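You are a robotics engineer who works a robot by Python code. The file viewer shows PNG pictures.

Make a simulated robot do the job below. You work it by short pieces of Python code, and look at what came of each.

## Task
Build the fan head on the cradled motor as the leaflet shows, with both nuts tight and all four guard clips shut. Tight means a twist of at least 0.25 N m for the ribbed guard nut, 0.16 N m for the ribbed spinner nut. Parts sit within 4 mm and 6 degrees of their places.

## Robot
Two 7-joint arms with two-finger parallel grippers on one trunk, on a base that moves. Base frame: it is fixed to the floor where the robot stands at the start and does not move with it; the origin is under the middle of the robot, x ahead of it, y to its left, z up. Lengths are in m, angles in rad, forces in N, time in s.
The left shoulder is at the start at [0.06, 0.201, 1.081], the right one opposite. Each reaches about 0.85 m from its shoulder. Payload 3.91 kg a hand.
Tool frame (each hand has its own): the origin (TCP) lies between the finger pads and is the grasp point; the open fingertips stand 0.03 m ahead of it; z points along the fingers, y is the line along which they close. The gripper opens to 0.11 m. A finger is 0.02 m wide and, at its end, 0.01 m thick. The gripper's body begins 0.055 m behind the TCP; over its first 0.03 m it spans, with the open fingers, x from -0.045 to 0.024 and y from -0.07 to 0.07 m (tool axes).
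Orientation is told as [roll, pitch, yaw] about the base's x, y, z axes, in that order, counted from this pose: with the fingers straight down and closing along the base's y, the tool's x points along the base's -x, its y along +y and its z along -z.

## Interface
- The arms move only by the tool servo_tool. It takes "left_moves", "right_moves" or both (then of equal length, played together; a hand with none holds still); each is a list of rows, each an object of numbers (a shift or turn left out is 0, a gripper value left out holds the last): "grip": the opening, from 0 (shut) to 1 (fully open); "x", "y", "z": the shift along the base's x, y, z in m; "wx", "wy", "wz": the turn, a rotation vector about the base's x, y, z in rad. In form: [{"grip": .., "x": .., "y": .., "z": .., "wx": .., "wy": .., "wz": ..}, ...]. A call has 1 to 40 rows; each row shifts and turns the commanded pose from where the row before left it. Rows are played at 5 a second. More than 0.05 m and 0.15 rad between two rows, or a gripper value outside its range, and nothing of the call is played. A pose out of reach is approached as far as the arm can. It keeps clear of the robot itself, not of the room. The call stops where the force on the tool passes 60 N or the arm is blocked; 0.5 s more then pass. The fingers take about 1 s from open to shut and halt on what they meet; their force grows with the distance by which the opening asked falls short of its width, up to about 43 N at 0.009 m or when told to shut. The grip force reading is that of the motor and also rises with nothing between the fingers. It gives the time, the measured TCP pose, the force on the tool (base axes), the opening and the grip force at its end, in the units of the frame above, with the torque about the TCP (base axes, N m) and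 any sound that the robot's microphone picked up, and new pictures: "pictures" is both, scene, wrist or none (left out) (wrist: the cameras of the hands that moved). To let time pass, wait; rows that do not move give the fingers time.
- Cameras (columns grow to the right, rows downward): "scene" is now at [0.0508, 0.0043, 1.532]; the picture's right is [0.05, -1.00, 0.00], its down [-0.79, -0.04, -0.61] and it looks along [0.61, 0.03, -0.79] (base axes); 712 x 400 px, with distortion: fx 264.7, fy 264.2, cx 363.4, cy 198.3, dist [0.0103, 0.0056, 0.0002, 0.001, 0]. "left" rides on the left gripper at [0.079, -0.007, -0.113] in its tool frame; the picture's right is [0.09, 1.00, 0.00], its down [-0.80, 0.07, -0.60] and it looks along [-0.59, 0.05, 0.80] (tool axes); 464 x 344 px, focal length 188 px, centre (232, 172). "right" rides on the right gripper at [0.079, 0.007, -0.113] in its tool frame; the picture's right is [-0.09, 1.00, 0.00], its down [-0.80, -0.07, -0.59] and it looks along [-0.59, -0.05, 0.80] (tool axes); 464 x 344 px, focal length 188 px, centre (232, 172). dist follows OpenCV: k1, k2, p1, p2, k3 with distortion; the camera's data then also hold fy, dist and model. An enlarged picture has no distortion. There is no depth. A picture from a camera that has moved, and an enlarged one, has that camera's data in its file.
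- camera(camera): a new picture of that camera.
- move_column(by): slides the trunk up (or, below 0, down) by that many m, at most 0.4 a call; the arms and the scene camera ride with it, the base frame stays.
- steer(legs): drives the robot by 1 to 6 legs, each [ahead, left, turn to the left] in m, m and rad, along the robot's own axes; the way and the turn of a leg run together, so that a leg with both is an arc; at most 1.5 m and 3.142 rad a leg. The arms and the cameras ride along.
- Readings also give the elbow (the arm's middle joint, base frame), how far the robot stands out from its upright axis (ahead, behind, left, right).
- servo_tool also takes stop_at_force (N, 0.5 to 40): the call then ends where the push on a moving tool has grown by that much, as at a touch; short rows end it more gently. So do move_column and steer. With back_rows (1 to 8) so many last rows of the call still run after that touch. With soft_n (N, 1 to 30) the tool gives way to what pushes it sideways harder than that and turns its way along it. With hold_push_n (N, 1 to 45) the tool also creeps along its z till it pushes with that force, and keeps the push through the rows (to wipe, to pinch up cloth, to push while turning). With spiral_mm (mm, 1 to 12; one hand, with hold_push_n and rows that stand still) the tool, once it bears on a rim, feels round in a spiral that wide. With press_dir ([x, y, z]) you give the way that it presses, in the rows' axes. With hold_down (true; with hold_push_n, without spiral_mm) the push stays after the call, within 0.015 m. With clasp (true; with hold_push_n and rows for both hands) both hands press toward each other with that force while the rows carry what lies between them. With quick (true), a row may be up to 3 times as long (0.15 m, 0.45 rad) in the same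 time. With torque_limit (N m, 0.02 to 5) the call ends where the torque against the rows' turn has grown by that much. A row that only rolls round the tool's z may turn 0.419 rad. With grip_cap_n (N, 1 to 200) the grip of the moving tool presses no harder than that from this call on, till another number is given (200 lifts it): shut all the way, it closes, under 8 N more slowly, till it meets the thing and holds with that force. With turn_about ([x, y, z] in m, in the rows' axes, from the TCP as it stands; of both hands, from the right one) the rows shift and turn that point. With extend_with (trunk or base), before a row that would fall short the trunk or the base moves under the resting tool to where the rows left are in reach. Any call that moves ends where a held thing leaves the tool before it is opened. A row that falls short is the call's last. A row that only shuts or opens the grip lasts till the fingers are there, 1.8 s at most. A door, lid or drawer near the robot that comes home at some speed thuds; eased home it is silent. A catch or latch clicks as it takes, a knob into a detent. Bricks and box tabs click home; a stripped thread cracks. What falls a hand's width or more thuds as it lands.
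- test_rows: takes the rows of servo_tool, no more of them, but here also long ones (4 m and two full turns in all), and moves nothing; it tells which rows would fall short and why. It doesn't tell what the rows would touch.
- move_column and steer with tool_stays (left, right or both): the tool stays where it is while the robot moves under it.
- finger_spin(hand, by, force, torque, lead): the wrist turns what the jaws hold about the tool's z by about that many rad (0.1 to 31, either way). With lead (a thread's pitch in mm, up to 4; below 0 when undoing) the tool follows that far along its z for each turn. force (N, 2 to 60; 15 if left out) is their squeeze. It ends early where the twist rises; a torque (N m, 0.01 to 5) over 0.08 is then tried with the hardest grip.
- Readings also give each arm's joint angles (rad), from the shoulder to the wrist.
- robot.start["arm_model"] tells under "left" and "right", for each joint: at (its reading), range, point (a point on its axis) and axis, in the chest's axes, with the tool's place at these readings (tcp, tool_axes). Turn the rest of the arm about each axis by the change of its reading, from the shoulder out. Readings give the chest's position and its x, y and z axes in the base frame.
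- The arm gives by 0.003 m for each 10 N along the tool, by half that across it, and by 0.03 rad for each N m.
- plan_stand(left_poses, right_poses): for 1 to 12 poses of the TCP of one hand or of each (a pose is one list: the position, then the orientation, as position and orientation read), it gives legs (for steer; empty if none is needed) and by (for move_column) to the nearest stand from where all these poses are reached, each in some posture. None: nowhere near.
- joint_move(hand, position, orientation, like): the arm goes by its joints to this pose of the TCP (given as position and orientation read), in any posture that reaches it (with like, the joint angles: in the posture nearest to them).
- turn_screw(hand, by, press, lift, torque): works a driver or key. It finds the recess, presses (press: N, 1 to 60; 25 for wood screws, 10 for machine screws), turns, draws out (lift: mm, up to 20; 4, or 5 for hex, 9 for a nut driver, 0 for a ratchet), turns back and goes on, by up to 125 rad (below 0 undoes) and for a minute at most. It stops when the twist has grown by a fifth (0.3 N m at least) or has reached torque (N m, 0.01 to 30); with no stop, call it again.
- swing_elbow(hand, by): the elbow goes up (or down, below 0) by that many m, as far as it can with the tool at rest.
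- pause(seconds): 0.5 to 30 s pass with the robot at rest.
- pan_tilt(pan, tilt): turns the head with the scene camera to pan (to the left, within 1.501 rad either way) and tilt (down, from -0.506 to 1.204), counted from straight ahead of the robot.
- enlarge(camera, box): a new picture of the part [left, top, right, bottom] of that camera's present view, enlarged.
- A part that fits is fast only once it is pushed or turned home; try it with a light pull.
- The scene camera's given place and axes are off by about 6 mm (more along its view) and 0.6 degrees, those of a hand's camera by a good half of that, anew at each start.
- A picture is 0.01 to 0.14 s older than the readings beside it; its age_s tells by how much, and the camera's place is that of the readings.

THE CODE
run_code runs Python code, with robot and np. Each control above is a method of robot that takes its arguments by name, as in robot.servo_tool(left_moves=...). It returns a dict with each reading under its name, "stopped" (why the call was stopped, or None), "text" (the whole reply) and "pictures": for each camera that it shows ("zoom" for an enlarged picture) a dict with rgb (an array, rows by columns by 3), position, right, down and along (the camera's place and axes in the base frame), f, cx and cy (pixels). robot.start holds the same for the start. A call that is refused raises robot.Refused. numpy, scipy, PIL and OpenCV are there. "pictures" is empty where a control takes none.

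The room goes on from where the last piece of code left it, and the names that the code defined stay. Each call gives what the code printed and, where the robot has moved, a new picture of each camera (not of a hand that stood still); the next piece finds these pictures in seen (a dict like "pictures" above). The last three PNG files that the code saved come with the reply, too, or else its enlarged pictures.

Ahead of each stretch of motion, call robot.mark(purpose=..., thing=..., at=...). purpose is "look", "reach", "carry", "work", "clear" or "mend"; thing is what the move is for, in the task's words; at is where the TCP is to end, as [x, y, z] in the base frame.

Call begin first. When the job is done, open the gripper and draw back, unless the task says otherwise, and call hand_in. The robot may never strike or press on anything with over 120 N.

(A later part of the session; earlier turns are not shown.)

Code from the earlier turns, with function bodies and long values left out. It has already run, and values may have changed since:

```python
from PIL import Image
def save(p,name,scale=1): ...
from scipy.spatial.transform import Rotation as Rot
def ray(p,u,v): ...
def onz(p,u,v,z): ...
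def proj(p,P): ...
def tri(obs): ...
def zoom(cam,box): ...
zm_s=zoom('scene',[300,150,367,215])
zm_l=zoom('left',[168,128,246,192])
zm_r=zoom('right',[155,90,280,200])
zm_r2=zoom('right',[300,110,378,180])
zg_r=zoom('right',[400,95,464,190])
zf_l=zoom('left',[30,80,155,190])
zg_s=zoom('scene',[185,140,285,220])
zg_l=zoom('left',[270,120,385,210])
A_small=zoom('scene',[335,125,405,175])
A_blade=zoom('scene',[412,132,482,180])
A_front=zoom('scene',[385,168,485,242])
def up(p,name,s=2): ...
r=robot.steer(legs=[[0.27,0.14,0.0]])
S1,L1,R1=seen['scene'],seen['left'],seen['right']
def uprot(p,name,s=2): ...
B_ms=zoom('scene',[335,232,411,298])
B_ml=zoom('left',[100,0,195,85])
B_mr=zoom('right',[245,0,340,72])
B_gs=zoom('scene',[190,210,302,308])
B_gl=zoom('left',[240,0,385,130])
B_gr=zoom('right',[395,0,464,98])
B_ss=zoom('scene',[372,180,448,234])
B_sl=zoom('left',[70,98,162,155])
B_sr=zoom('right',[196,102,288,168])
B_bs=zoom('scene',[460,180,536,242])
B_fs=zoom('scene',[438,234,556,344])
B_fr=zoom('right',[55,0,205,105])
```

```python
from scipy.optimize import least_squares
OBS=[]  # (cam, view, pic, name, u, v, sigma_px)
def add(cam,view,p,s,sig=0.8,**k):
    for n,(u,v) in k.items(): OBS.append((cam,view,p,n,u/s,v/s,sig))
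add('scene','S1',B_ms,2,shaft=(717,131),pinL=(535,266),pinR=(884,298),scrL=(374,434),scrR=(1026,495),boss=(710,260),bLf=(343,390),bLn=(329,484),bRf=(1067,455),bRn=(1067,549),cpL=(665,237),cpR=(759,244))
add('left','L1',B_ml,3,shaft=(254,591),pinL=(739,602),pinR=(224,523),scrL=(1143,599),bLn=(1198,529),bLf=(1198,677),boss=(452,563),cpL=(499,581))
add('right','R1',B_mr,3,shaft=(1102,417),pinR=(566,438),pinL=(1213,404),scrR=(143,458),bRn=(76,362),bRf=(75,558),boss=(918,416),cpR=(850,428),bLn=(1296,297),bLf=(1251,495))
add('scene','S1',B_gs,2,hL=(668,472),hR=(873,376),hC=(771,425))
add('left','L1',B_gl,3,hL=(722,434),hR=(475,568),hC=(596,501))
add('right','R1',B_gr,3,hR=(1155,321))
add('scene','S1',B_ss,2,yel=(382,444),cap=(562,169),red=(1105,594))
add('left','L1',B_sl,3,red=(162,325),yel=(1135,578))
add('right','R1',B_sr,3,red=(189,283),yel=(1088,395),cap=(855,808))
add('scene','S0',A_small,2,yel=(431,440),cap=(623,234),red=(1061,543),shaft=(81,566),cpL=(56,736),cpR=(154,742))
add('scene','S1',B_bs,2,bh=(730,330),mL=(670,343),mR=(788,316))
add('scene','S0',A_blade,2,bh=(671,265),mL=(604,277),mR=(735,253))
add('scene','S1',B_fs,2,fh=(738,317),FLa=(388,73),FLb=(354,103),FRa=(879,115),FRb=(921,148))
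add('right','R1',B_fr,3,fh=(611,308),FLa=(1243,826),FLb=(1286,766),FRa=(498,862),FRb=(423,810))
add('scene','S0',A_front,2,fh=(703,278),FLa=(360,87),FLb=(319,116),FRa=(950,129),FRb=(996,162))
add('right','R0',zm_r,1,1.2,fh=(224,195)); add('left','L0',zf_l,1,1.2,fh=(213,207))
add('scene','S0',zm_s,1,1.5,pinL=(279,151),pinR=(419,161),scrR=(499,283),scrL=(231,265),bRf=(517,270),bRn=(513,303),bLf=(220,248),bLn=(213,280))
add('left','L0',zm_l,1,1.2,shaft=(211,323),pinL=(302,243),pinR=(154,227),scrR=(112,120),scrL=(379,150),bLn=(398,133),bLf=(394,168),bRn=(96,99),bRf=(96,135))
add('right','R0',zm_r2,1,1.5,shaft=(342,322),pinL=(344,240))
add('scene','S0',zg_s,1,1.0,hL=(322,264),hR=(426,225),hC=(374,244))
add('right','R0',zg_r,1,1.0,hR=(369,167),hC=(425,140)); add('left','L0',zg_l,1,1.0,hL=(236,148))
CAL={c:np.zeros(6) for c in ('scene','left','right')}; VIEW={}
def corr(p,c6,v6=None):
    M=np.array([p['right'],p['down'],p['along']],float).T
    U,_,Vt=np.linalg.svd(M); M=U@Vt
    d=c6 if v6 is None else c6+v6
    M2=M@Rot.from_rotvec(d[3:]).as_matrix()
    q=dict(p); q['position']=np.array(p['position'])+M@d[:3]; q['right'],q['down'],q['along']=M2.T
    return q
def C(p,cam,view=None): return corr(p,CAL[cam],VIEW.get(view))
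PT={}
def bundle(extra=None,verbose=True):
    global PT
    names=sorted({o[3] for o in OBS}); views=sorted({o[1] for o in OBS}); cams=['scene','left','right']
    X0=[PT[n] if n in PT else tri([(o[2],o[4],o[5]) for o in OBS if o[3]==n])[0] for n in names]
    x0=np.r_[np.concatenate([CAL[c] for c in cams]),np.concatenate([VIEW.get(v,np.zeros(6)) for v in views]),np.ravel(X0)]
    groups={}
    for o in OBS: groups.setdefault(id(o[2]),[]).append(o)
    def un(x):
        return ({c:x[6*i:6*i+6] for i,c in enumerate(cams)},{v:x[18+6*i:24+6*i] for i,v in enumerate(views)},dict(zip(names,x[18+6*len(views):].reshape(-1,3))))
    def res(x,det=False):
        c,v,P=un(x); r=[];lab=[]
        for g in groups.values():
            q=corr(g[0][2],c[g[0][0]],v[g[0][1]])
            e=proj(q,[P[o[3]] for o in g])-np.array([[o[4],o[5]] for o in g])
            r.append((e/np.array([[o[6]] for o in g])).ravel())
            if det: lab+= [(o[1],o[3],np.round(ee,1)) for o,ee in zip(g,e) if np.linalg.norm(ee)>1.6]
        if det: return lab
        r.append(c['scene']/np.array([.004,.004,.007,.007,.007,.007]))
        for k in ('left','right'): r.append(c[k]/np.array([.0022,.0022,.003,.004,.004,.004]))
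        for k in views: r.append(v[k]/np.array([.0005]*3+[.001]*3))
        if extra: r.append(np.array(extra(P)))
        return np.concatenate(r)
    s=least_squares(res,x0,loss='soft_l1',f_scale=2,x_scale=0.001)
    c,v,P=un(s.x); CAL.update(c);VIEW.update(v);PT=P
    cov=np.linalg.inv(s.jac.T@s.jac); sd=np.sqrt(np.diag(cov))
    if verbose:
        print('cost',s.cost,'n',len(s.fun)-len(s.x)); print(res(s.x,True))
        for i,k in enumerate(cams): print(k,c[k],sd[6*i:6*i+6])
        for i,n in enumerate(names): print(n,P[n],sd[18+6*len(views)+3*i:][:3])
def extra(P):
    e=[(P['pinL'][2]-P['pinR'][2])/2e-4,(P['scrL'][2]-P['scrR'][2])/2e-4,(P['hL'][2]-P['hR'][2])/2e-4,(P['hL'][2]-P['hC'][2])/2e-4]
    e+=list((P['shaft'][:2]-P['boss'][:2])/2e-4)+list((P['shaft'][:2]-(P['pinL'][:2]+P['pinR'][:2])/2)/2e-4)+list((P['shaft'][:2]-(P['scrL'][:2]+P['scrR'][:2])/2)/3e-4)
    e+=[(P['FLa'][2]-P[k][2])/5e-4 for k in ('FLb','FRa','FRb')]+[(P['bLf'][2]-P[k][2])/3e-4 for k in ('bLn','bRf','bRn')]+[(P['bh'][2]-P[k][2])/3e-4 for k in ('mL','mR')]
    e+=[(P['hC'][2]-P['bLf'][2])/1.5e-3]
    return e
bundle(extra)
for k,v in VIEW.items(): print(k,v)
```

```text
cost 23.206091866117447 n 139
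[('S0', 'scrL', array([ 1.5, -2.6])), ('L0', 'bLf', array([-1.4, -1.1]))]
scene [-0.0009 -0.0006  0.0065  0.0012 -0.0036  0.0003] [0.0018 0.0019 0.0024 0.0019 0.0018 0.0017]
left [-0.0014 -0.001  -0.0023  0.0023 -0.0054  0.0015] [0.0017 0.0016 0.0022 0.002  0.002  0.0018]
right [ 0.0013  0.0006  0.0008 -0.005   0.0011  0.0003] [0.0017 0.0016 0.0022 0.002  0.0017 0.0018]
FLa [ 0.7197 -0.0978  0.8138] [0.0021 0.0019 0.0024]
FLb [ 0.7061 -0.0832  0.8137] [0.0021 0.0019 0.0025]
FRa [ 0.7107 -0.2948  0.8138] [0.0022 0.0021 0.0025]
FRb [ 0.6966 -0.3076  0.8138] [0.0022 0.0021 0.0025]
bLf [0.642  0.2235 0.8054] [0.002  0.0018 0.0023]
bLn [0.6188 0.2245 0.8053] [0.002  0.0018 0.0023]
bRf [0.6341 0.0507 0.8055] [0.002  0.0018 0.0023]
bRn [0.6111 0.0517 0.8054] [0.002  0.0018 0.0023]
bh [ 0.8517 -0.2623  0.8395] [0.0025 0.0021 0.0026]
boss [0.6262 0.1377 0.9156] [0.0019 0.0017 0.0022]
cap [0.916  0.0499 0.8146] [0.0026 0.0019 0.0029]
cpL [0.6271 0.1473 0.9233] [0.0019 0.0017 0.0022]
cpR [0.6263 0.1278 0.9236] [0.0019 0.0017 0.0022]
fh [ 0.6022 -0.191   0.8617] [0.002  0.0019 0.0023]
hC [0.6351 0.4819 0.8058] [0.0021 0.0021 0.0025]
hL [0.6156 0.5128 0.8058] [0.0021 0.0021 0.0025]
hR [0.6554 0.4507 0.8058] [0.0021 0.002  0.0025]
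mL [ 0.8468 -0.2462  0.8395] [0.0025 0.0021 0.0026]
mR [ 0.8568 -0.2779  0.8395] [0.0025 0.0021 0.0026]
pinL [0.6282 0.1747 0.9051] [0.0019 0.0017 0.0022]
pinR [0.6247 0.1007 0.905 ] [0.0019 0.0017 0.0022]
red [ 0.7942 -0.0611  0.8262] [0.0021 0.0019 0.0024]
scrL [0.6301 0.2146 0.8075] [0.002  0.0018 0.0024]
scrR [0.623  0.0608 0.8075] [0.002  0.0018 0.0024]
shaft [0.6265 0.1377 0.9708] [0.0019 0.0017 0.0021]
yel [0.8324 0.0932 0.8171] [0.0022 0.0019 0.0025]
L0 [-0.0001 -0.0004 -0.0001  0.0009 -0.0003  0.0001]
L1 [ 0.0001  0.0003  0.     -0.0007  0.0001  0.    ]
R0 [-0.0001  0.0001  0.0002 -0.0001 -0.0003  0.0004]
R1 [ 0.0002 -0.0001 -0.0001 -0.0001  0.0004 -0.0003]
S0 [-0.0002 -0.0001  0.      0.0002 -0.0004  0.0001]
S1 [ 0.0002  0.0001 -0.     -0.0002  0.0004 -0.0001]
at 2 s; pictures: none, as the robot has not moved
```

```python
def fitcirc(obs,x0,fix={},verbose=True):
    # obs: list of (corrected pic, scale, [(u,v),..]); x0=(cx,cy,z,r)
    idx=[i for i in range(4) if i not in fix]
    def full(x):
        y=np.array(x0,float); y[idx]=x
        for k,v in fix.items(): y[k]=v
        return y
    def res(x):
        y=full(x); r=[]
        for p,s,pts in obs:
            for u,v in pts: r.append(np.linalg.norm(onz(p,u/s,v/s,y[2])[:2]-y[:2])-y[3])
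        return np.array(r)*1000
    s=least_squares(res,np.array(x0,float)[idx],x_scale=.001)
    y=full(s.x)
    if verbose: print(y,'rms mm',round(float(np.sqrt(np.mean(s.fun**2))),2))
    return y
gs=C(B_gs,'scene','S1');gl=C(B_gl,'left','L1');gr=C(B_gr,'right','R1')
print('rear rim outer top')
fitcirc([(gs,2,[(310,490),(820,40),(1105,300),(620,752),(470,180),(1040,130),(370,655)]),(gl,3,[(168,560),(555,993),(1187,300),(1085,0),(425,0),(930,855),(290,170)]),(gr,3,[(820,600),(1180,961),(1022,0),(900,840)])],[0.635,0.482,0.86,0.12])
print('rear rim inner top')
fitcirc([(gs,2,[(335,490),(820,57),(1083,300),(620,726)]),(gl,3,[(196,550),(555,968),(1155,300),(487,0),(1045,0)]),(gr,3,[(865,580),(1180,922),(1062,0)])],[0.635,0.482,0.86,0.11])
print('rear wire ring')
fitcirc([(gs,2,[(484,505),(835,185),(1039,375),(695,690)]),(gl,3,[(274,540),(685,76),(948,370),(545,837)]),(gr,3,[(1090,740),(1353,670),(930,695)])],[0.635,0.482,0.81,0.09])
print('plate');fitcirc([(gs,2,[(638,455),(805,308),(902,400),(735,547)]),(gl,3,[(440,520),(635,316),(758,465),(560,671)]),(gr,3,[(1101,320),(1215,464)])],[0.635,0.482,0.806,0.045],{2:0.8058})
print('hole');fitcirc([(gs,2,[(716,436),(782,376),(826,413),(760,474)]),(gl,3,[(531,513),(610,427),(661,487),(581,575)])],[0.635,0.482,0.806,0.018],{2:0.8058})
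ms=C(B_ms,'scene','S1');ml=C(B_ml,'left','L1');mr=C(B_mr,'right','R1')
print('motor face');fitcirc([(ms,2,[(497,295),(712,110),(921,310),(705,498)]),(ml,3,[(410,176),(812,610),(598,892),(189,410)]),(mr,3,[(484,500),(785,863),(715,0)])],[0.626,0.138,0.9,0.045])
print('boss top');fitcirc([(ms,2,[(629,260),(791,262),(709,333)]),(ml,3,[(330,520),(574,605),(400,424),(505,702)]),(mr,3,[(765,465),(1071,360),(955,229),(875,603)])],[0.626,0.138,0.9156,0.016])
ss=C(B_ss,'scene','S1');sl=C(B_sl,'left','L1');sr=C(B_sr,'right','R1')
print('yellow outer');fitcirc([(ss,2,[(258,445),(505,445),(382,344),(380,544)]),(sr,3,[(933,405),(1244,382),(1105,248),(1075,540)]),(sl,3,[(980,545),(1100,440),(1165,717)])],[0.832,0.093,0.817,0.025])
print('yellow inner');fitcirc([(ss,2,[(302,445),(463,445),(382,379),(380,510)]),(sr,3,[(987,402),(1192,388),(1100,297),(1078,491)])],[0.832,0.093,0.817,0.017])
print('yellow bottom');fitcirc([(ss,2,[(380,581),(321,563)]),(sr,3,[(1100,219),(1160,230)]),(sl,3,[(1125,410)])],[0.832,0.093,0.803,0.025],{0:PT['yel'][0],1:PT['yel'][1]})
print('cap top');fitcirc([(ss,2,[(458,168),(667,172),(558,89),(566,249)]),(sr,3,[(731,805),(980,800),(858,701),(850,915)])],[0.916,0.05,0.8146,0.023])
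print('cap bottom');fitcirc([(ss,2,[(565,282)]),(sr,3,[(858,668)])],[0.916,0.05,0.803,0.023],{0:PT['cap'][0],1:PT['cap'][1],2:0.803})
print('red shoulder');fitcirc([(ss,2,[(1105,668),(1030,605),(1173,620)]),(sr,3,[(190,184),(107,265),(275,268)]),(sl,3,[(278,340),(150,224)])],[0.794,-0.061,0.82,0.014],{0:PT['red'][0],1:PT['red'][1]})
fs=C(B_fs,'scene','S1');fr=C(B_fr,'right','R1');fa=C(A_front,'scene','S0')
print('front hub top');fitcirc([(fs,2,[(676,300),(800,335),(720,257),(757,377)]),(fr,3,[(501,272),(722,350),(568,176),(652,440)]),(fa,2,[(630,272),(776,287),(697,223),(710,333)])],[0.602,-0.191,0.8617,0.02])
print('front rim outer top');fitcirc([(fs,2,[(337,300),(600,52),(1064,500),(810,743)]),(fr,3,[(1298,400),(870,917),(47,0),(230,510)]),(fa,2,[(257,345),(620,64),(1100,435),(730,725)])],[0.602,-0.191,0.815,0.125])
print('front rim inner top');fitcirc([(fs,2,[(370,300),(790,702)]),(fr,3,[(1241,380),(860,866)]),(fa,2,[(300,345),(730,692)])],[0.602,-0.191,0.815,0.115])
print('front ring');fitcirc([(fs,2,[(472,270),(650,111),(980,415),(800,586)]),(fr,3,[(1077,420),(770,772),(176,50)]),(fa,2,[(403,285),(988,340),(735,550),(650,93)])],[0.602,-0.191,0.85,0.09])
bs=C(B_bs,'scene','S1');ba=C(A_blade,'scene','S0')
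print('blade hub');fitcirc([(bs,2,[(700,263),(823,358),(752,413),(627,320)]),(ba,2,[(648,208),(771,290),(685,342),(565,265)])],[0.852,-0.262,0.8395,0.022],{2:0.8385})
```

```text
rear rim outer top
[0.6365 0.4832 0.8582 0.1295] rms mm 1.24
rear rim inner top
[0.6357 0.4824 0.8587 0.122 ] rms mm 0.26
rear wire ring
[0.6357 0.4823 0.8101 0.0956] rms mm 0.14
plate
[0.6358 0.4821 0.8058 0.0457] rms mm 0.17
hole
[0.6355 0.4819 0.8058 0.0189] rms mm 0.22
motor face
[0.6267 0.1377 0.8973 0.0449] rms mm 0.19
boss top
[0.6266 0.1377 0.9155 0.0168] rms mm 0.06
yellow outer
[0.8331 0.0933 0.8168 0.0275] rms mm 0.08
yellow inner
[0.832  0.0932 0.8179 0.0181] rms mm 0.22
yellow bottom
[0.8324 0.0932 0.8046 0.0278] rms mm 0.38
cap top
[0.9166 0.0499 0.8144 0.0246] rms mm 0.09
cap bottom
[0.916  0.0499 0.803  0.0248] rms mm 0.01
red shoulder
[ 0.7942 -0.0611  0.8202  0.0149] rms mm 0.43
front hub top
[ 0.6028 -0.1911  0.8615  0.0214] rms mm 0.43
front rim outer top
[ 0.603  -0.1906  0.8173  0.1293] rms mm 0.37
front rim inner top
[ 0.6031 -0.1912  0.8159  0.1169] rms mm 0.1
front ring
[ 0.6032 -0.191   0.8465  0.0878] rms mm 0.32
blade hub
[ 0.85   -0.2613  0.8385  0.0234] rms mm 0.36
at 2 s; pictures: none, as the robot has not moved
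```

```python
R0m=np.diag([-1.,1,-1])
def Rm(o): return Rot.from_euler('xyz',o).as_matrix()@R0m
ST=dict(r)
def upd(r):
    global ST
    ST=r; return r
def pose(h): return np.array(ST[h+'_position'],float),np.array(ST[h+'_orientation'],float)
def show(r,hs=('left','right')):
    print('t',r['t'],'stopped:',r['stopped'])
    for h in hs: print(h,r[h+'_position'],r[h+'_orientation'],'F',r[h+'_contact_force'],'T',r[h+'_ft_torque'],'w',r[h+'_gripper_width'],'g',r[h+'_grasp_force'],'q',r[h+'_joint angles'])
    known=('t:','left_','right_','trunk travel','robot x','stands out','chest ','head pan')
    for l in r['text'].split('\n'):
        if not l.startswith(known): print('  |',l)
def path(h,wps,ori=None,grip=None,v=0.04,w=0.12,n=None,rad=0.04,ospan=(0,1),gspan=(0,1),start=None):
    """rows along a rounded polyline with ease in/out; orientation and grip blend on the way"""
    p0,o0=pose(h) if start is None else start
    P=[p0]+[np.array(x,float) for x in wps]
    pts=[P[0]]
    for i in range(1,len(P)-1):
        a,b,c=P[i-1],P[i],P[i+1]
        r1=min(rad,np.linalg.norm(b-a)*(0.5 if i>1 else 0.9)); r2=min(rad,np.linalg.norm(c-b)*(0.5 if i<len(P)-2 else 0.9))
        s=b+(a-b)/np.linalg.norm(a-b)*r1; e=b+(c-b)/np.linalg.norm(c-b)*r2
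        for t in np.linspace(0,1,15): pts.append((1-t)**2*s+2*t*(1-t)*b+t*t*e)
    pts.append(P[-1]); pts=np.array(pts)
    L=np.r_[0,np.cumsum(np.linalg.norm(np.diff(pts,axis=0),axis=1)+1e-9)]
    if ori is None: rv=np.zeros(3)
    else: rv=Rot.from_matrix(Rm(ori)@Rm(o0).T).as_rotvec()
    def prof(n):
        k=np.arange(n)+.5; ramp=min(3,n/2); s=np.minimum(1,np.minimum(k,n-k)/ramp); return np.r_[0,np.cumsum(s)]/s.sum()
    def span(s,sp): return np.clip((s-sp[0])/(sp[1]-sp[0]),0,1)
    if n is None:
        n=1
        while np.diff(prof(n)).max()*L[-1]>v or np.diff(span(prof(n),ospan)).max()*np.linalg.norm(rv)>w: n+=1
    s=prof(n); X=np.c_[[np.interp(s*L[-1],L,pts[:,k]) for k in range(3)]].T
    so=span(s,ospan); sg=span(s,gspan); g0=ST[h+'_gripper_width']/0.11
    rows=[]
    for i in range(n):
        d=X[i+1]-X[i]; a=rv*(so[i+1]-so[i])
        row=dict(x=float(d[0]),y=float(d[1]),z=float(d[2]),wx=float(a[0]),wy=float(a[1]),wz=float(a[2]))
        if grip is not None and sg[i+1]>0: row['grip']=float(np.clip(g0+(grip-g0)*sg[i+1],0,1))
        rows.append(row)
    return rows
def go(h,rows,**k):
    r=upd(robot.servo_tool(**{h+'_moves':rows},**k)); show(r,(h,)); return r
print('kink');fitcirc([(gr,3,[(1045,868),(1110,868),(1180,857),(1255,845),(1335,822),(770,402),(762,485),(760,560),(798,305)])],[0.6357,0.4823,0.83,0.12],{0:0.6357,1:0.4823})
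print('rim bottom');fitcirc([(gr,3,[(790,600),(870,210),(978,0)])],[0.6357,0.4823,0.85,0.1295],{0:0.6357,1:0.4823,3:0.129})
Gc=np.array([0.6357,0.4823]); thG=np.arctan2(*(PT['hL']-PT['hR'])[[1,0]]); thM=np.arctan2(*(PT['pinL']-PT['pinR'])[[1,0]])
print(np.degrees([thG,thM]))
gp=Gc+0.1255*np.array([np.cos(thG),np.sin(thG)]); print(gp)
rows=path('left',[[gp[0],gp[1],1.0],[gp[0],gp[1],0.93]],ori=[0,0,thG-np.pi/2],grip=0.3,rad=0.07)
print(len(rows)); print(robot.test_rows(left_moves=rows)['text'])
robot.mark(purpose='reach',thing='rear guard',at=[gp[0],gp[1],0.873])
r=go('left',rows)
```

```text
kink
[0.6357 0.4823 0.8259 0.1186] rms mm 0.47
rim bottom
[0.6357 0.4823 0.8499 0.129 ] rms mm 0.36
[122.6576  87.2724]
[0.568 0.588]
14
every row is in reach
t 6.3 stopped: None
left [0.5667, 0.5885, 0.93] [-0.003, 0.001, 0.57] F [0.2, 0.7, 0.2] T [-0.01, -0.01, 0.0] w 0.0375 g 0.0 q [0.316, 0.243, -0.487, 2.019, -0.213, 0.67, -0.054]
  | left joints allow a turn about the tool's z of: [3.142, -4.189]
at 6 s; pictures: scene, left
```

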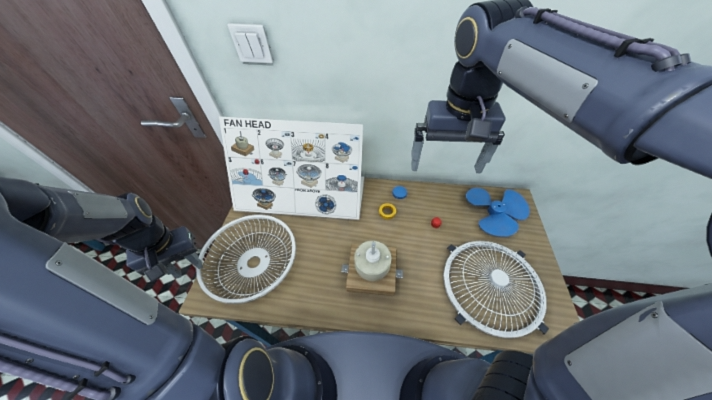

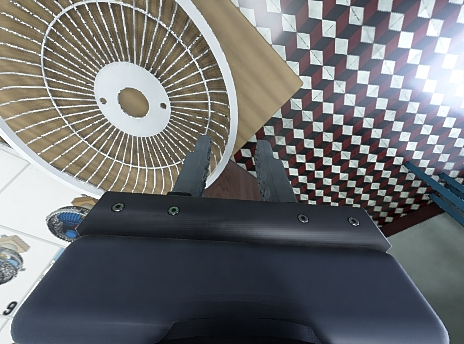

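```python
S2,L2=seen['scene'],seen['left']
up(zoom('scene',[218,113,298,190]),'a.png')
C_gl=zoom('left',[85,55,185,140]); up(C_gl,'b.png',3)
C_fl=zoom('left',[175,115,295,205]); up(C_fl,'c.png',3)
q=C(C_gl,'left'); print(proj(q,[PT['hL'],PT['hR'],PT['hC']])*3)
p,o=pose('left'); w=ST['left_gripper_width']
q=C(C_fl,'left'); print(proj(q,[p+Rm(o)@np.array([sx*.01,sy*w/2,.03]) for sx in(1,-1) for sy in (1,-1)])*3)
```

```text
[[1038.2852  603.3361]
 [ 305.7402  541.7596]
 [ 677.2975  570.2816]]
[[964.4421 252.338 ]
 [455.7468 213.1718]
 [922.8138 482.578 ]
 [449.1135 448.5323]]
at 6 s; pictures: a.png, b.png, c.png
```

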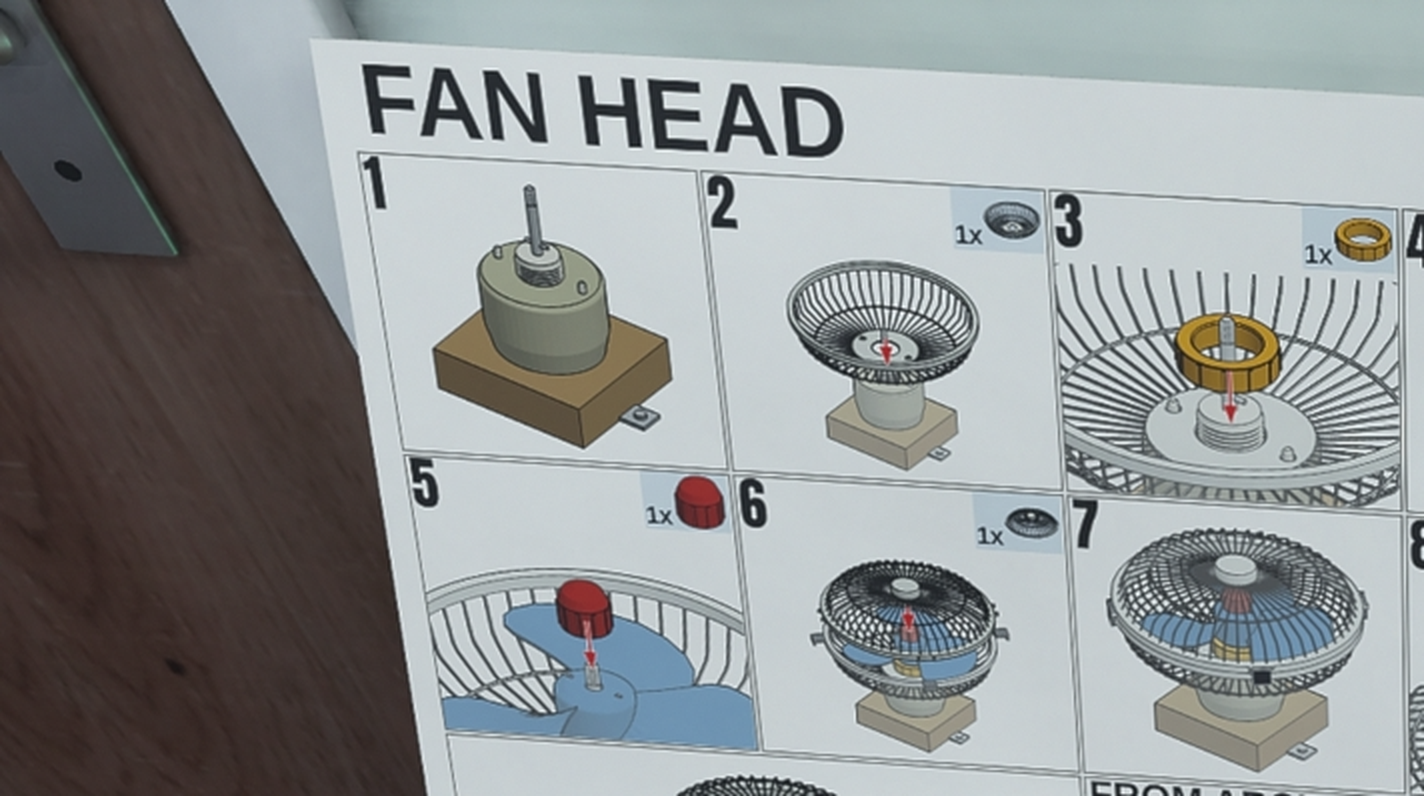

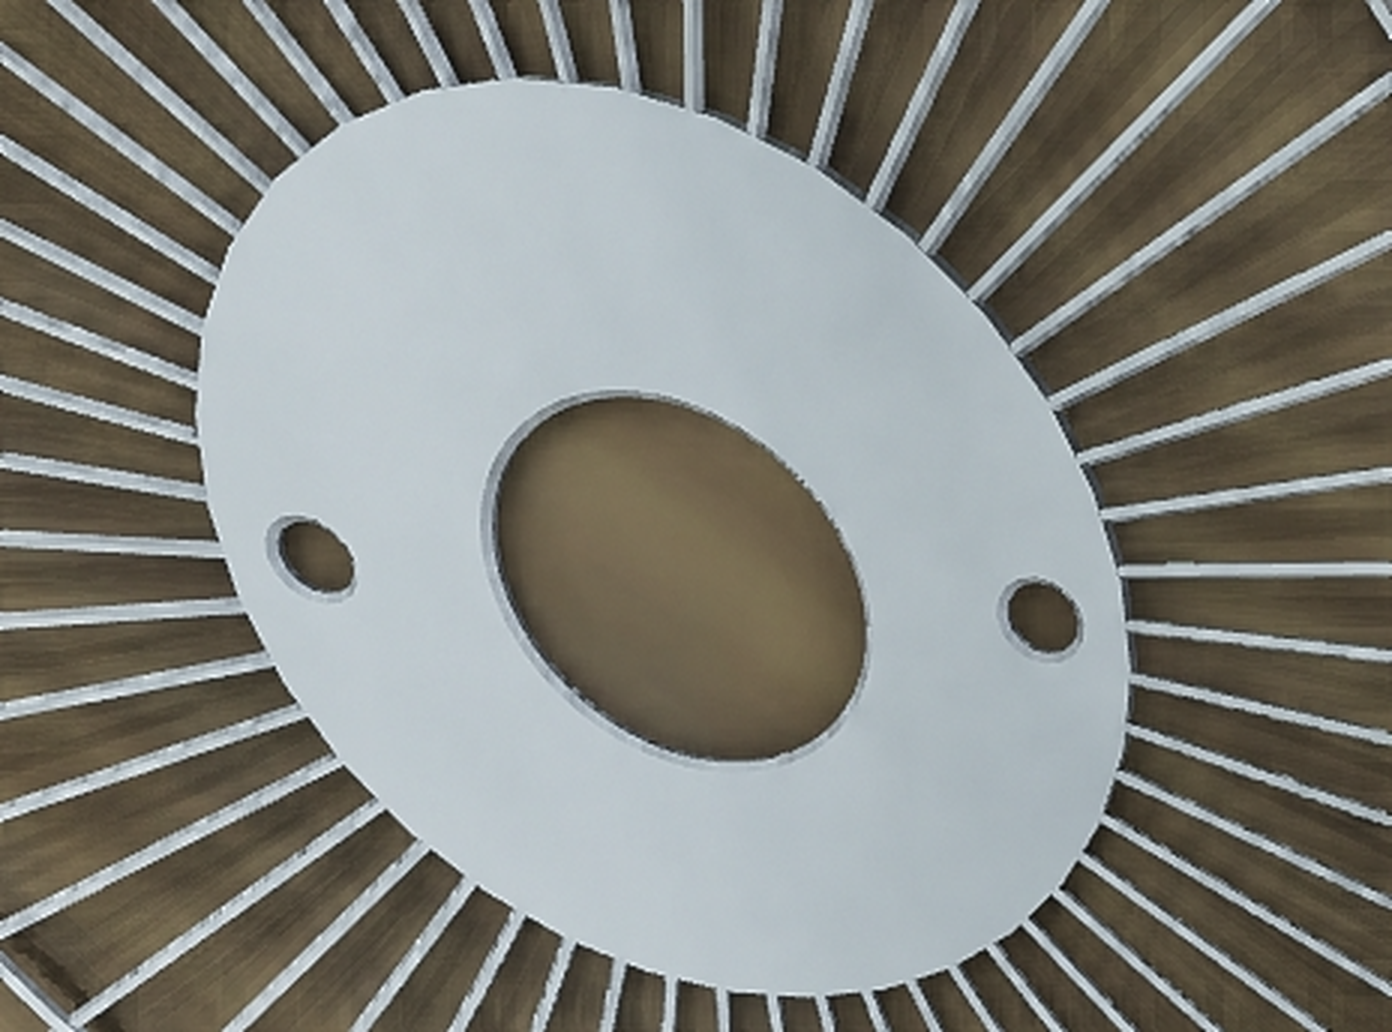

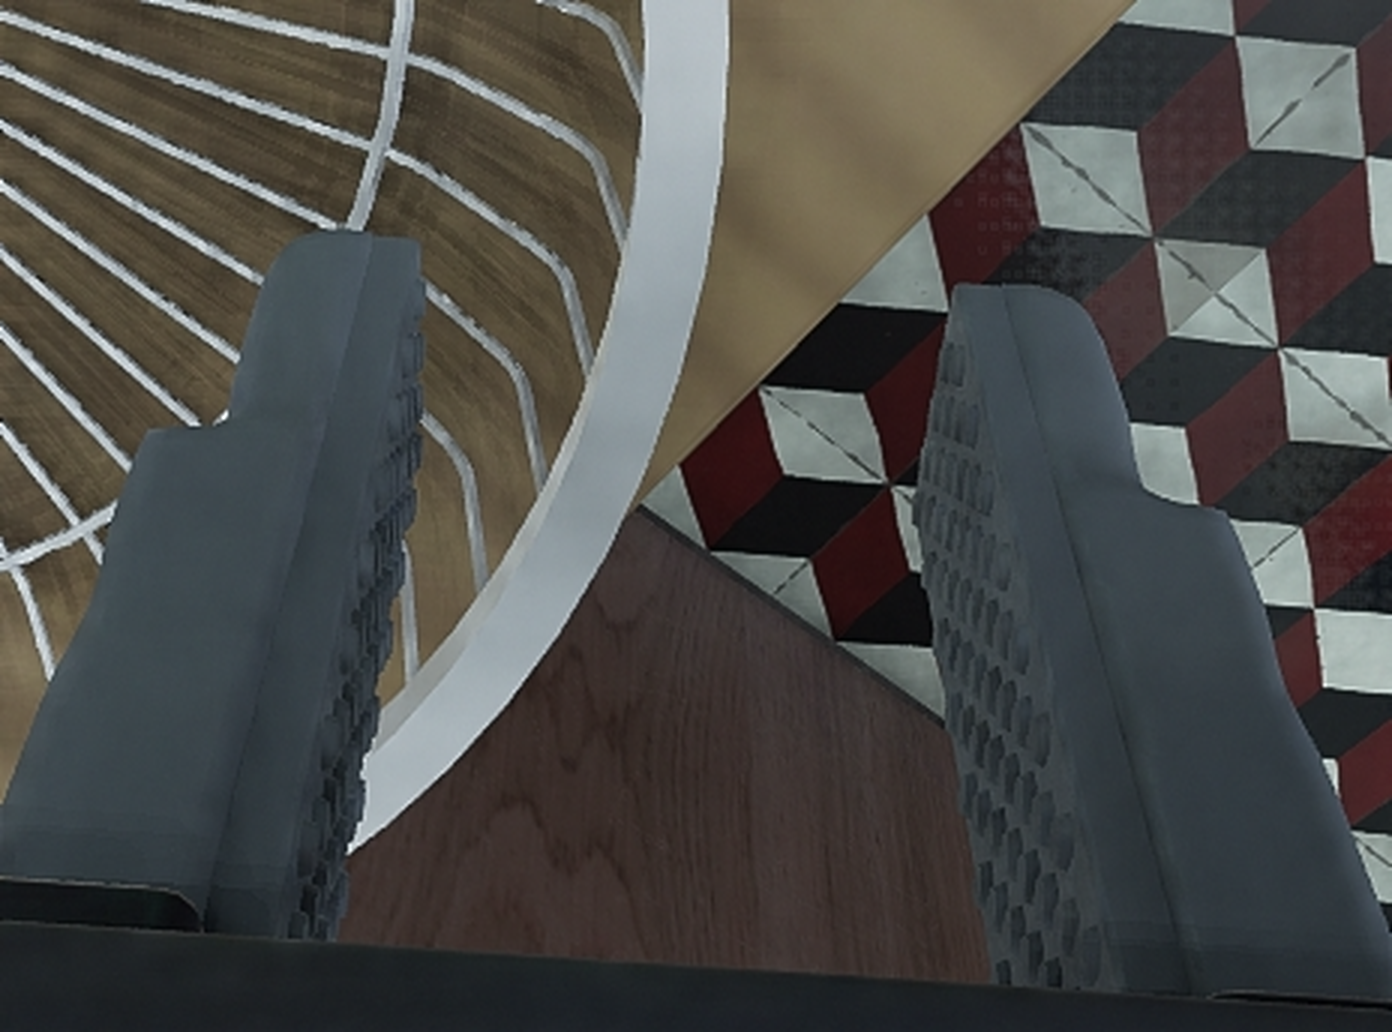

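```python
a=zoom('right',[125,128,195,180]); b=zoom('right',[275,115,345,167])
def cat(ps,name,s=2):
    im=Image.fromarray(np.concatenate([p['rgb'] for p in ps],1)); im.resize((int(im.width*s),int(im.height*s)),Image.LANCZOS).save(name)
F_r1,F_r2=a,b
cat([a,b],'a.png',1.5)
```

```text
at 6 s; pictures: a.png
```

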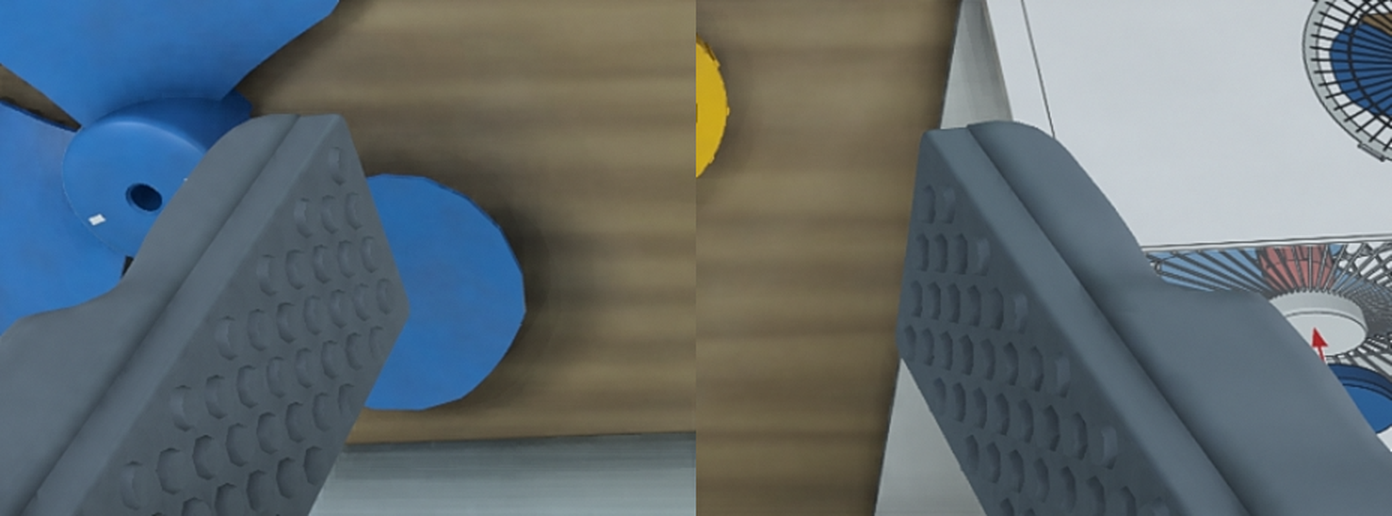

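```python
add('left','L2',C_gl,3,1.2,hL=(1041,618),hR=(311,559))
add('right','R1',F_r1,1.5,1.2,bh=(144,197),mR=(97,219))
st0=robot.start
FING=[] # cam,pic,tool pos,tool ori,width,sx,sy,u,v
def addf(cam,p,st,s,lst):
    for sx,sy,u,v in lst: FING.append((cam,p,np.array(st[cam+'_position']),np.array(st[cam+'_orientation']),st[cam+'_gripper_width'],sx,sy,u/s,v/s))
addf('right',F_r1,ST,1.5,[(1,-1,344,116),(-1,-1,411,313)])
addf('right',F_r2,ST,1.5,[(1,1,922-696,132),(-1,1,897-696,352)])
addf('left',C_fl,ST,3,[(1,1,955,285),(1,-1,418,238)])
addf('left',zg_l,st0,1,[(1,1,127,89),(-1,1,103,161)])
addf('left',zm_l,st0,1,[(1,-1,15,23),(-1,-1,28,134)])
for cam,p,tp,to,w,sx,sy,u,v in FING:
    o,d=ray(C(p,cam),u,v); R=Rm(to); o=R.T@(o-tp); d=R.T@d; X=o+d*(0.03-o[2])/d[2]
    print(cam,w,sx,sy,X,'dy',round(X[1]-sy*w/2,4))
```

```text
right 0.1098 1 -1 [ 0.0115 -0.0593  0.03  ] dy -0.0044
right 0.1098 -1 -1 [-0.0082 -0.0594  0.03  ] dy -0.0045
right 0.1098 1 1 [0.0116 0.0542 0.03  ] dy -0.0007
right 0.1098 -1 1 [-0.0089  0.0544  0.03  ] dy -0.0005
left 0.0375 1 1 [0.0073 0.0185 0.03  ] dy -0.0003
left 0.0375 1 -1 [ 0.0078 -0.0215  0.03  ] dy -0.0027
left 0.11 1 1 [0.0098 0.0554 0.03  ] dy 0.0004
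left 0.11 -1 1 [-0.0096  0.0555  0.03  ] dy 0.0005
left 0.11 1 -1 [ 0.0102 -0.0573  0.03  ] dy -0.0023
left 0.11 -1 -1 [-0.0096 -0.0576  0.03  ] dy -0.0026
at 6 s; pictures: none, as the robot has not moved
```

```python
rr=robot.camera(camera='left'); print(rr.keys()); print(rr['text'])
MOUNT={}
for h in ('left','right'):
    p=st0['pictures'][h]; R=Rm(st0[h+'_orientation']); M=np.array([p['right'],p['down'],p['along']]).T
    MOUNT[h]=(R.T@(p['position']-np.array(st0[h+'_position'])),R.T@M); print(MOUNT[h])
def toolpose(p,h):
    M=np.array([p['right'],p['down'],p['along']]).T; R=M@np.linalg.inv(MOUNT[h][1]); U,_,Vt=np.linalg.svd(R); R=U@Vt
    return p['position']-R@MOUNT[h][0], Rot.from_matrix(R@R0m.T).as_euler('xyz')
print(toolpose(C_fl,'left'),pose('left'))
print(toolpose(F_r1,'right'),pose('right'))
```

```text
dict_keys(['stopped', 'text', 'taken', 'pictures'])
taken
(array([ 0.0788, -0.0073, -0.1134]), array([[ 0.0897, -0.7994, -0.5941],
       [ 0.996 ,  0.0709,  0.0549],
       [-0.0017, -0.5967,  0.8025]]))
(array([ 0.0796,  0.0071, -0.1137]), array([[-0.0882, -0.8016, -0.5913],
       [ 0.9961, -0.0713, -0.0518],
       [-0.0007, -0.5935,  0.8048]]))
(array([0.5686, 0.5892, 0.9312]), array([-0.0037,  0.004 ,  0.5669])) (array([0.5667, 0.5885, 0.93  ]), array([-0.003,  0.001,  0.57 ]))
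(array([0.6969, 0.0067, 1.1839]), array([-0.0014,  0.0014, -0.0023])) (array([0.6966, 0.008 , 1.1853]), array([ 0.   , -0.001, -0.002]))
at 6 s; pictures: none, as the robot has not moved
```

```python
for n,p in dict(L2=L2,C_gl=C_gl,C_fl=C_fl,new=rr['pictures']['left']).items(): print(n,p['position'],p['along'],p['right'],p['age_s'])
for n,p in dict(R1=R1,B_mr=B_mr,B_sr=B_sr,F_r1=F_r1,F_r2=F_r2).items(): print(n,p['position'],p['along'],p['right'],p['age_s'])
for n,p in dict(S1=S1,B_ms=B_ms,S2=S2).items(): print(n,p['position'],p['along'],p['right'],p['age_s'])
AM=st0['arm_model']
def fk(h,q,st=None):
    m=AM[h]; R=np.eye(3); t=np.zeros(3)
    for i in range(7):
        Ri=Rot.from_rotvec(np.array(m['axis'][i])*(q[i]-m['at'][i])).as_matrix(); pi=np.array(m['point'][i])
        t=t+R@(pi-Ri@pi); R=R@Ri
    p=R@np.array(m['tcp'])+t; A=R@np.array(m['tool_axes']).T
    st=st or ST; Cx=np.array(st['chest axes']).T
    return np.array(st['chest position'])+Cx@p, Cx@A
for st in (st0,ST):
    for h in ('left','right'):
        p,A=fk(h,st[h+'_joint angles'],st); print(h,p,Rot.from_matrix(A@R0m.T).as_euler('xyz'),st[h+'_position'],st[h+'_orientation'])
print(ST['text'])
```

```text
L2 [0.5062 0.5413 1.045 ] [ 0.4706  0.3612 -0.8051] [-0.6105  0.792  -0.0016] 0.067
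C_gl [0.5062 0.5413 1.045 ] [ 0.4706  0.3612 -0.8051] [-0.6105  0.792  -0.0016] 0.067
C_fl [0.5062 0.5413 1.045 ] [ 0.4706  0.3612 -0.8051] [-0.6105  0.792  -0.0016] 0.067
new [0.5062 0.5413 1.045 ] [ 0.4706  0.3612 -0.8051] [-0.6105  0.792  -0.0016] 0.067
R1 [0.618  0.0136 1.2975] [ 0.5895 -0.054  -0.8059] [ 0.0902  0.9959 -0.0007] 0.089
B_mr [0.618  0.0136 1.2975] [ 0.5895 -0.054  -0.8059] [ 0.0902  0.9959 -0.0007] 0.089
B_sr [0.618  0.0136 1.2975] [ 0.5895 -0.054  -0.8059] [ 0.0902  0.9959 -0.0007] 0.089
F_r1 [0.6175 0.0141 1.2977] [ 0.5901 -0.0543 -0.8055] [ 0.0905  0.9959 -0.0008] 0.094
F_r2 [0.6175 0.0141 1.2977] [ 0.5901 -0.0543 -0.8055] [ 0.0905  0.9959 -0.0008] 0.094
S1 [0.3219 0.1436 1.532 ] [ 0.6124  0.0301 -0.7899] [ 0.0494 -0.9988  0.0002] 0.097
B_ms [0.3219 0.1436 1.532 ] [ 0.6124  0.0301 -0.7899] [ 0.0494 -0.9988  0.0002] 0.097
S2 [0.3213 0.1442 1.532 ] [ 0.6127  0.0298 -0.7898] [ 0.0494 -0.9988  0.0006] 0.069
left [0.4016 0.1917 1.1978] [ 0.0005 -0.0011  0.0014] [0.4036, 0.1911, 1.1977] [-0.001, 0.002, 0.0]
right [ 0.4246 -0.1324  1.1862] [ 0.0005 -0.0013 -0.0004] [0.4258, -0.132, 1.1848] [0.0, -0.001, 0.0]
left [0.566  0.5884 0.9312] [-0.0031  0.0004  0.5698] [0.5667, 0.5885, 0.93] [-0.003, 0.001, 0.57]
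right [0.6939 0.0061 1.1862] [-0.0021  0.0018 -0.0016] [0.6966, 0.008, 1.1853] [0.0, -0.001, -0.002]
t: 6.3
left_position: [0.5667, 0.5885, 0.93]
left_orientation: [-0.003, 0.001, 0.57]
left_contact_force: [0.2, 0.7, 0.2]
left_ft_torque: [-0.01, -0.01, 0.0]
left_gripper_width: 0.0375
left_grasp_force: 0.0
left_joint angles: [0.316, 0.243, -0.487, 2.019, -0.213, 0.67, -0.054]
left_elbow: [0.4084, 0.477, 1.3819]
right_position: [0.6966, 0.008, 1.1853]
right_orientation: [0.0, -0.001, -0.002]
right_contact_force: [1.0, -0.9, -0.6]
right_ft_torque: [0.03, 0.0, -0.03]
right_gripper_width: 0.1098
right_grasp_force: 0.0
right_joint angles: [-0.771, 0.309, -0.435, 1.468, -0.201, 1.517, 0.37]
right_elbow: [0.4025, -0.1071, 1.4081]
left joints allow a turn about the tool's z of: [3.142, -4.189]
trunk travel left (down, up): [-0.525, 0.065]
robot x, y, heading: [0.2734, 0.1375, -0.001]
stands out: [0.474, 0.287, 0.511, 0.311]
chest position: [0.2719, 0.1392, 1.0813]
chest axes: [[1.0, -0.0017, -0.0014], [0.0017, 1.0, -0.0007], [0.0014, 0.0007, 1.0]]
head pan, tilt: [0.051, 0.909]
at 6 s; pictures: none, as the robot has not moved
```

```python
for h,s in (('left',1),('right',-1)):
    ph=0.0895*s; t=np.radians(36.5)
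    al=np.array([-np.sin(t)*np.cos(ph),np.sin(t)*np.sin(ph),np.cos(t)]); ri=np.array([np.sin(ph),np.cos(ph),0]); dn=np.cross(al,ri)
    MOUNT[h]=(np.array([0.0792,-0.0071*s,-0.1133]),np.array([ri,dn,al]).T)
def intool(p,h,cal=None):
    q=dict(p); q['position']=MOUNT[h][0]; q['right'],q['down'],q['along']=MOUNT[h][1].T
    return corr(q,CAL[h] if cal is None else cal)
def fingres(c,fp):
    r=[]
    for cam,p,tp,to,w,sx,sy,u,v in FING:
        X=onz(intool(p,cam,c[cam]),u,v,0.03+fp[2])
        r+=[(X[0]-sx*(0.01+fp[0]))/4e-4,(X[1]-sy*(w/2+fp[1]))/(4e-4 if w>0.1 else 1e-3)]
    return np.array(r)
print(fingres(CAL,np.zeros(3)).reshape(-1,2)*0.4)
```

```text
[[ 0.7361 -3.6731]
 [ 0.8496 -3.9107]
 [ 0.6882  0.8263]
 [-0.0207  1.0863]
 [ 0.7066 -0.0856]
 [ 1.0526 -0.8965]
 [ 0.6522  0.1814]
 [ 1.3265  0.1982]
 [ 1.0167 -2.3557]
 [ 1.2241 -2.5816]]
at 6 s; pictures: none, as the robot has not moved
```

```python
FP=np.zeros(3)
def bundle(extra=None,verbose=True,only=None):
    global PT,FP
    names=sorted({o[3] for o in OBS}); views=sorted({o[1] for o in OBS}); cams=['scene','left','right']
    X0=[PT[n] if n in PT else tri([(C(o[2],o[0],o[1]),o[4],o[5]) for o in OBS if o[3]==n])[0] for n in names]
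    x0=np.r_[np.concatenate([CAL[c] for c in cams]),np.concatenate([VIEW.get(v,np.zeros(6)) for v in views]),np.ravel(X0),FP]
    groups={}
    for o in OBS: groups.setdefault(id(o[2]),[]).append(o)
    def un(x):
        return ({c:x[6*i:6*i+6] for i,c in enumerate(cams)},{v:x[18+6*i:24+6*i] for i,v in enumerate(views)},dict(zip(names,x[18+6*len(views):-3].reshape(-1,3))))
    def res(x,det=False):
        c,v,P=un(x); r=[];lab=[]
        for g in groups.values():
            q=corr(g[0][2],c[g[0][0]],v[g[0][1]])
            e=proj(q,[P[o[3]] for o in g])-np.array([[o[4],o[5]] for o in g])
            r.append((e/np.array([[o[6]] for o in g])).ravel())
            if det: lab+= [(o[1],o[3],np.round(ee,1)) for o,ee in zip(g,e) if np.linalg.norm(ee)>1.6]
        if det: return lab
        r.append(c['scene']/np.array([.004,.004,.007,.007,.007,.007]))
        for k in ('left','right'): r.append(c[k]/np.array([.0022,.0022,.003,.004,.004,.004]))
        for k in views: r.append(v[k]/np.array([.0006]*3+[.0012]*3))
        r.append(fingres(c,x[-3:])); r.append(x[-3:]/np.array([.001,.001,.001]))
        if extra: r.append(np.array(extra(P)))
        return np.concatenate(r)
    s=least_squares(res,x0,loss='soft_l1',f_scale=2,x_scale=0.001)
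    c,v,P=un(s.x); CAL.update(c);VIEW.update(v);PT=P;FP=s.x[-3:]
    cov=np.linalg.inv(s.jac.T@s.jac); sd=np.sqrt(np.diag(cov))
    if verbose:
        print('cost',s.cost,'n',len(s.fun)-len(s.x),'FP',FP); print(res(s.x,True))
        for i,k in enumerate(cams): print(k,c[k],sd[6*i:6*i+6])
        for i,n in enumerate(names):
            if only is None or n in only: print(n,P[n],sd[18+6*len(views)+3*i:][:3])
bundle(extra,only=['shaft','boss','pinL','pinR','hL','hR','hC','yel','red','cap','bh','fh','bLf'])
print(fingres(CAL,FP).reshape(-1,2)*0.4)
for k,v in VIEW.items(): print(k,v)
```

```text
cost 29.12241125235188 n 167 FP [-0.0002  0.0011 -0.0003]
[('S0', 'scrL', array([ 1.6, -2.6])), ('L0', 'bLf', array([-1.5, -1.1]))]
scene [-0.0011 -0.0012  0.0086  0.0011 -0.0052  0.0004] [0.0011 0.0014 0.0017 0.0018 0.0017 0.0014]
left [-0.0007 -0.0002 -0.0007  0.002  -0.0036  0.002 ] [0.0004 0.0006 0.0016 0.0019 0.0018 0.0014]
right [ 0.0025  0.0007  0.004  -0.0052  0.0024  0.0003] [0.0004 0.0006 0.0016 0.0019 0.0016 0.0014]
bLf [0.6441 0.2254 0.8032] [0.0011 0.0006 0.002 ]
bh [ 0.8547 -0.261   0.8366] [0.0016 0.0012 0.0022]
boss [0.6283 0.1392 0.9136] [0.001  0.0005 0.0019]
cap [0.9187 0.0518 0.8121] [0.0019 0.0008 0.0025]
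fh [ 0.6045 -0.1896  0.8593] [0.0012 0.0009 0.002 ]
hC [0.6372 0.4843 0.8036] [0.0012 0.0008 0.0021]
hL [0.6176 0.5154 0.8036] [0.0011 0.0008 0.002 ]
hR [0.6576 0.4531 0.8036] [0.0012 0.0007 0.002 ]
pinL [0.6303 0.1763 0.9031] [0.001  0.0005 0.0018]
pinR [0.6268 0.1022 0.903 ] [0.001  0.0005 0.0018]
red [ 0.7967 -0.0594  0.8238] [0.0014 0.0008 0.0021]
shaft [0.6286 0.1392 0.9689] [0.001  0.0005 0.0018]
yel [0.8348 0.095  0.8148] [0.0014 0.0007 0.0021]
[[ 0.1269 -0.08  ]
 [ 0.2704 -0.3011]
 [ 0.109   0.0437]
 [-0.5701  0.3159]
 [-0.2081 -0.119 ]
 [ 0.1427  0.0344]
 [-0.2688 -0.1183]
 [ 0.163  -0.0876]
 [ 0.1136  0.2531]
 [ 0.1083  0.0416]]
L0 [-0.0002 -0.0005  0.0001  0.0012 -0.0004 -0.0001]
L1 [ 0.0002  0.0003  0.0004 -0.0011  0.0002  0.0003]
R0 [-0.0002  0.0002  0.0001 -0.0002 -0.0002  0.0005]
R1 [ 0.0003  0.0002 -0.0006 -0.0003  0.0003 -0.    ]
S0 [-0.0001 -0.0001  0.0001  0.0001 -0.0003  0.0001]
S1 [ 0.0001  0.0001 -0.     -0.      0.0002 -0.0001]
L2 [ 0.0001 -0.0003 -0.0001  0.0003  0.      0.0002]
at 6 s; pictures: none, as the robot has not moved
```

```python
Gc=(PT['hL'][:2]+PT['hR'][:2])/2; thG=np.arctan2(*(PT['hL']-PT['hR'])[[1,0]]); thM=np.arctan2(*(PT['pinL']-PT['pinR'])[[1,0]])
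gp=Gc+0.1255*np.array([np.cos(thG),np.sin(thG)]); print(gp,np.degrees([thG,thM]))
robot.mark(purpose='reach',thing='rear guard',at=[gp[0],gp[1],0.872])
start=(np.array([0.5677,0.5888,0.9305]),np.array([-0.003,0.002,0.569]))
rows=path('left',[[gp[0],gp[1],0.872]],ori=[0,0,thG-np.pi/2],v=0.02,start=start)+[dict(grip=0.0),{}]
r=go('left',rows)
```

```text
[0.5698 0.5899] [122.7     87.2942]
t 8.8 stopped: None
left [0.5721, 0.588, 0.8723] [-0.004, -0.002, 0.572] F [-1.0, 0.3, 1.9] T [-0.34, -0.17, -0.08] w 0.009 g 42.6 q [0.415, 0.414, -0.438, 2.026, -0.138, 0.485, -0.112]
  | left joints allow a turn about the tool's z of: [3.665, -4.189]
at 9 s; pictures: scene, left
```

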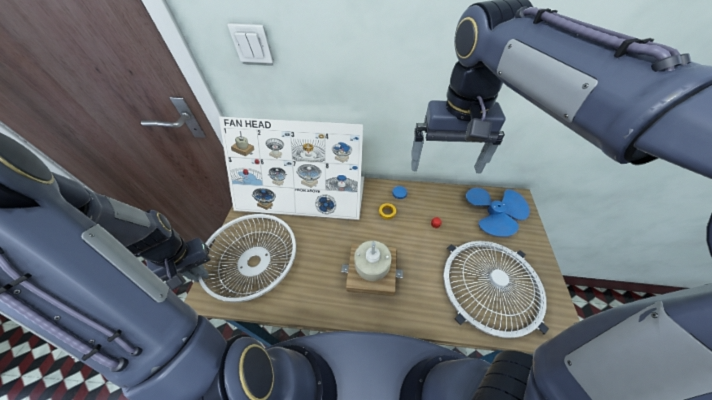

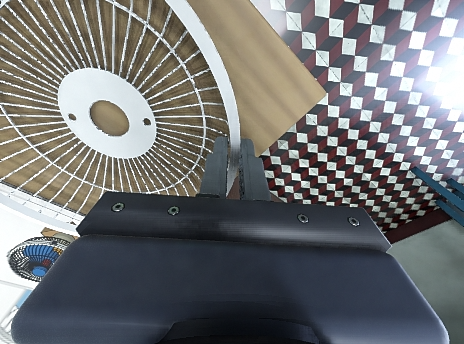

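```python
D1=zoom('left',[50,62,170,165]); up(D1,'a.png',3)
D2=zoom('left',[185,110,285,200]); up(D2,'b.png',2)
D3=zoom('scene',[175,208,302,308]); up(D3,'c.png',2)
print(toolpose(D1,'left'))
print(proj(C(D1,'left'),[PT['hL'],PT['hR'],PT['hC']])*3)
print(proj(C(D3,'scene'),[PT['hL'],PT['hR'],PT['hC']])*2)
```

```text
(array([0.5722, 0.5888, 0.8724]), array([-0.0052, -0.0021,  0.5692]))
[[1080.0869  591.9391]
 [ 318.1978  529.1478]
 [ 704.6133  558.001 ]]
[[729.4401 477.8851]
 [929.8938 383.8876]
 [830.579  431.2745]]
at 9 s; pictures: a.png, b.png, c.png
```

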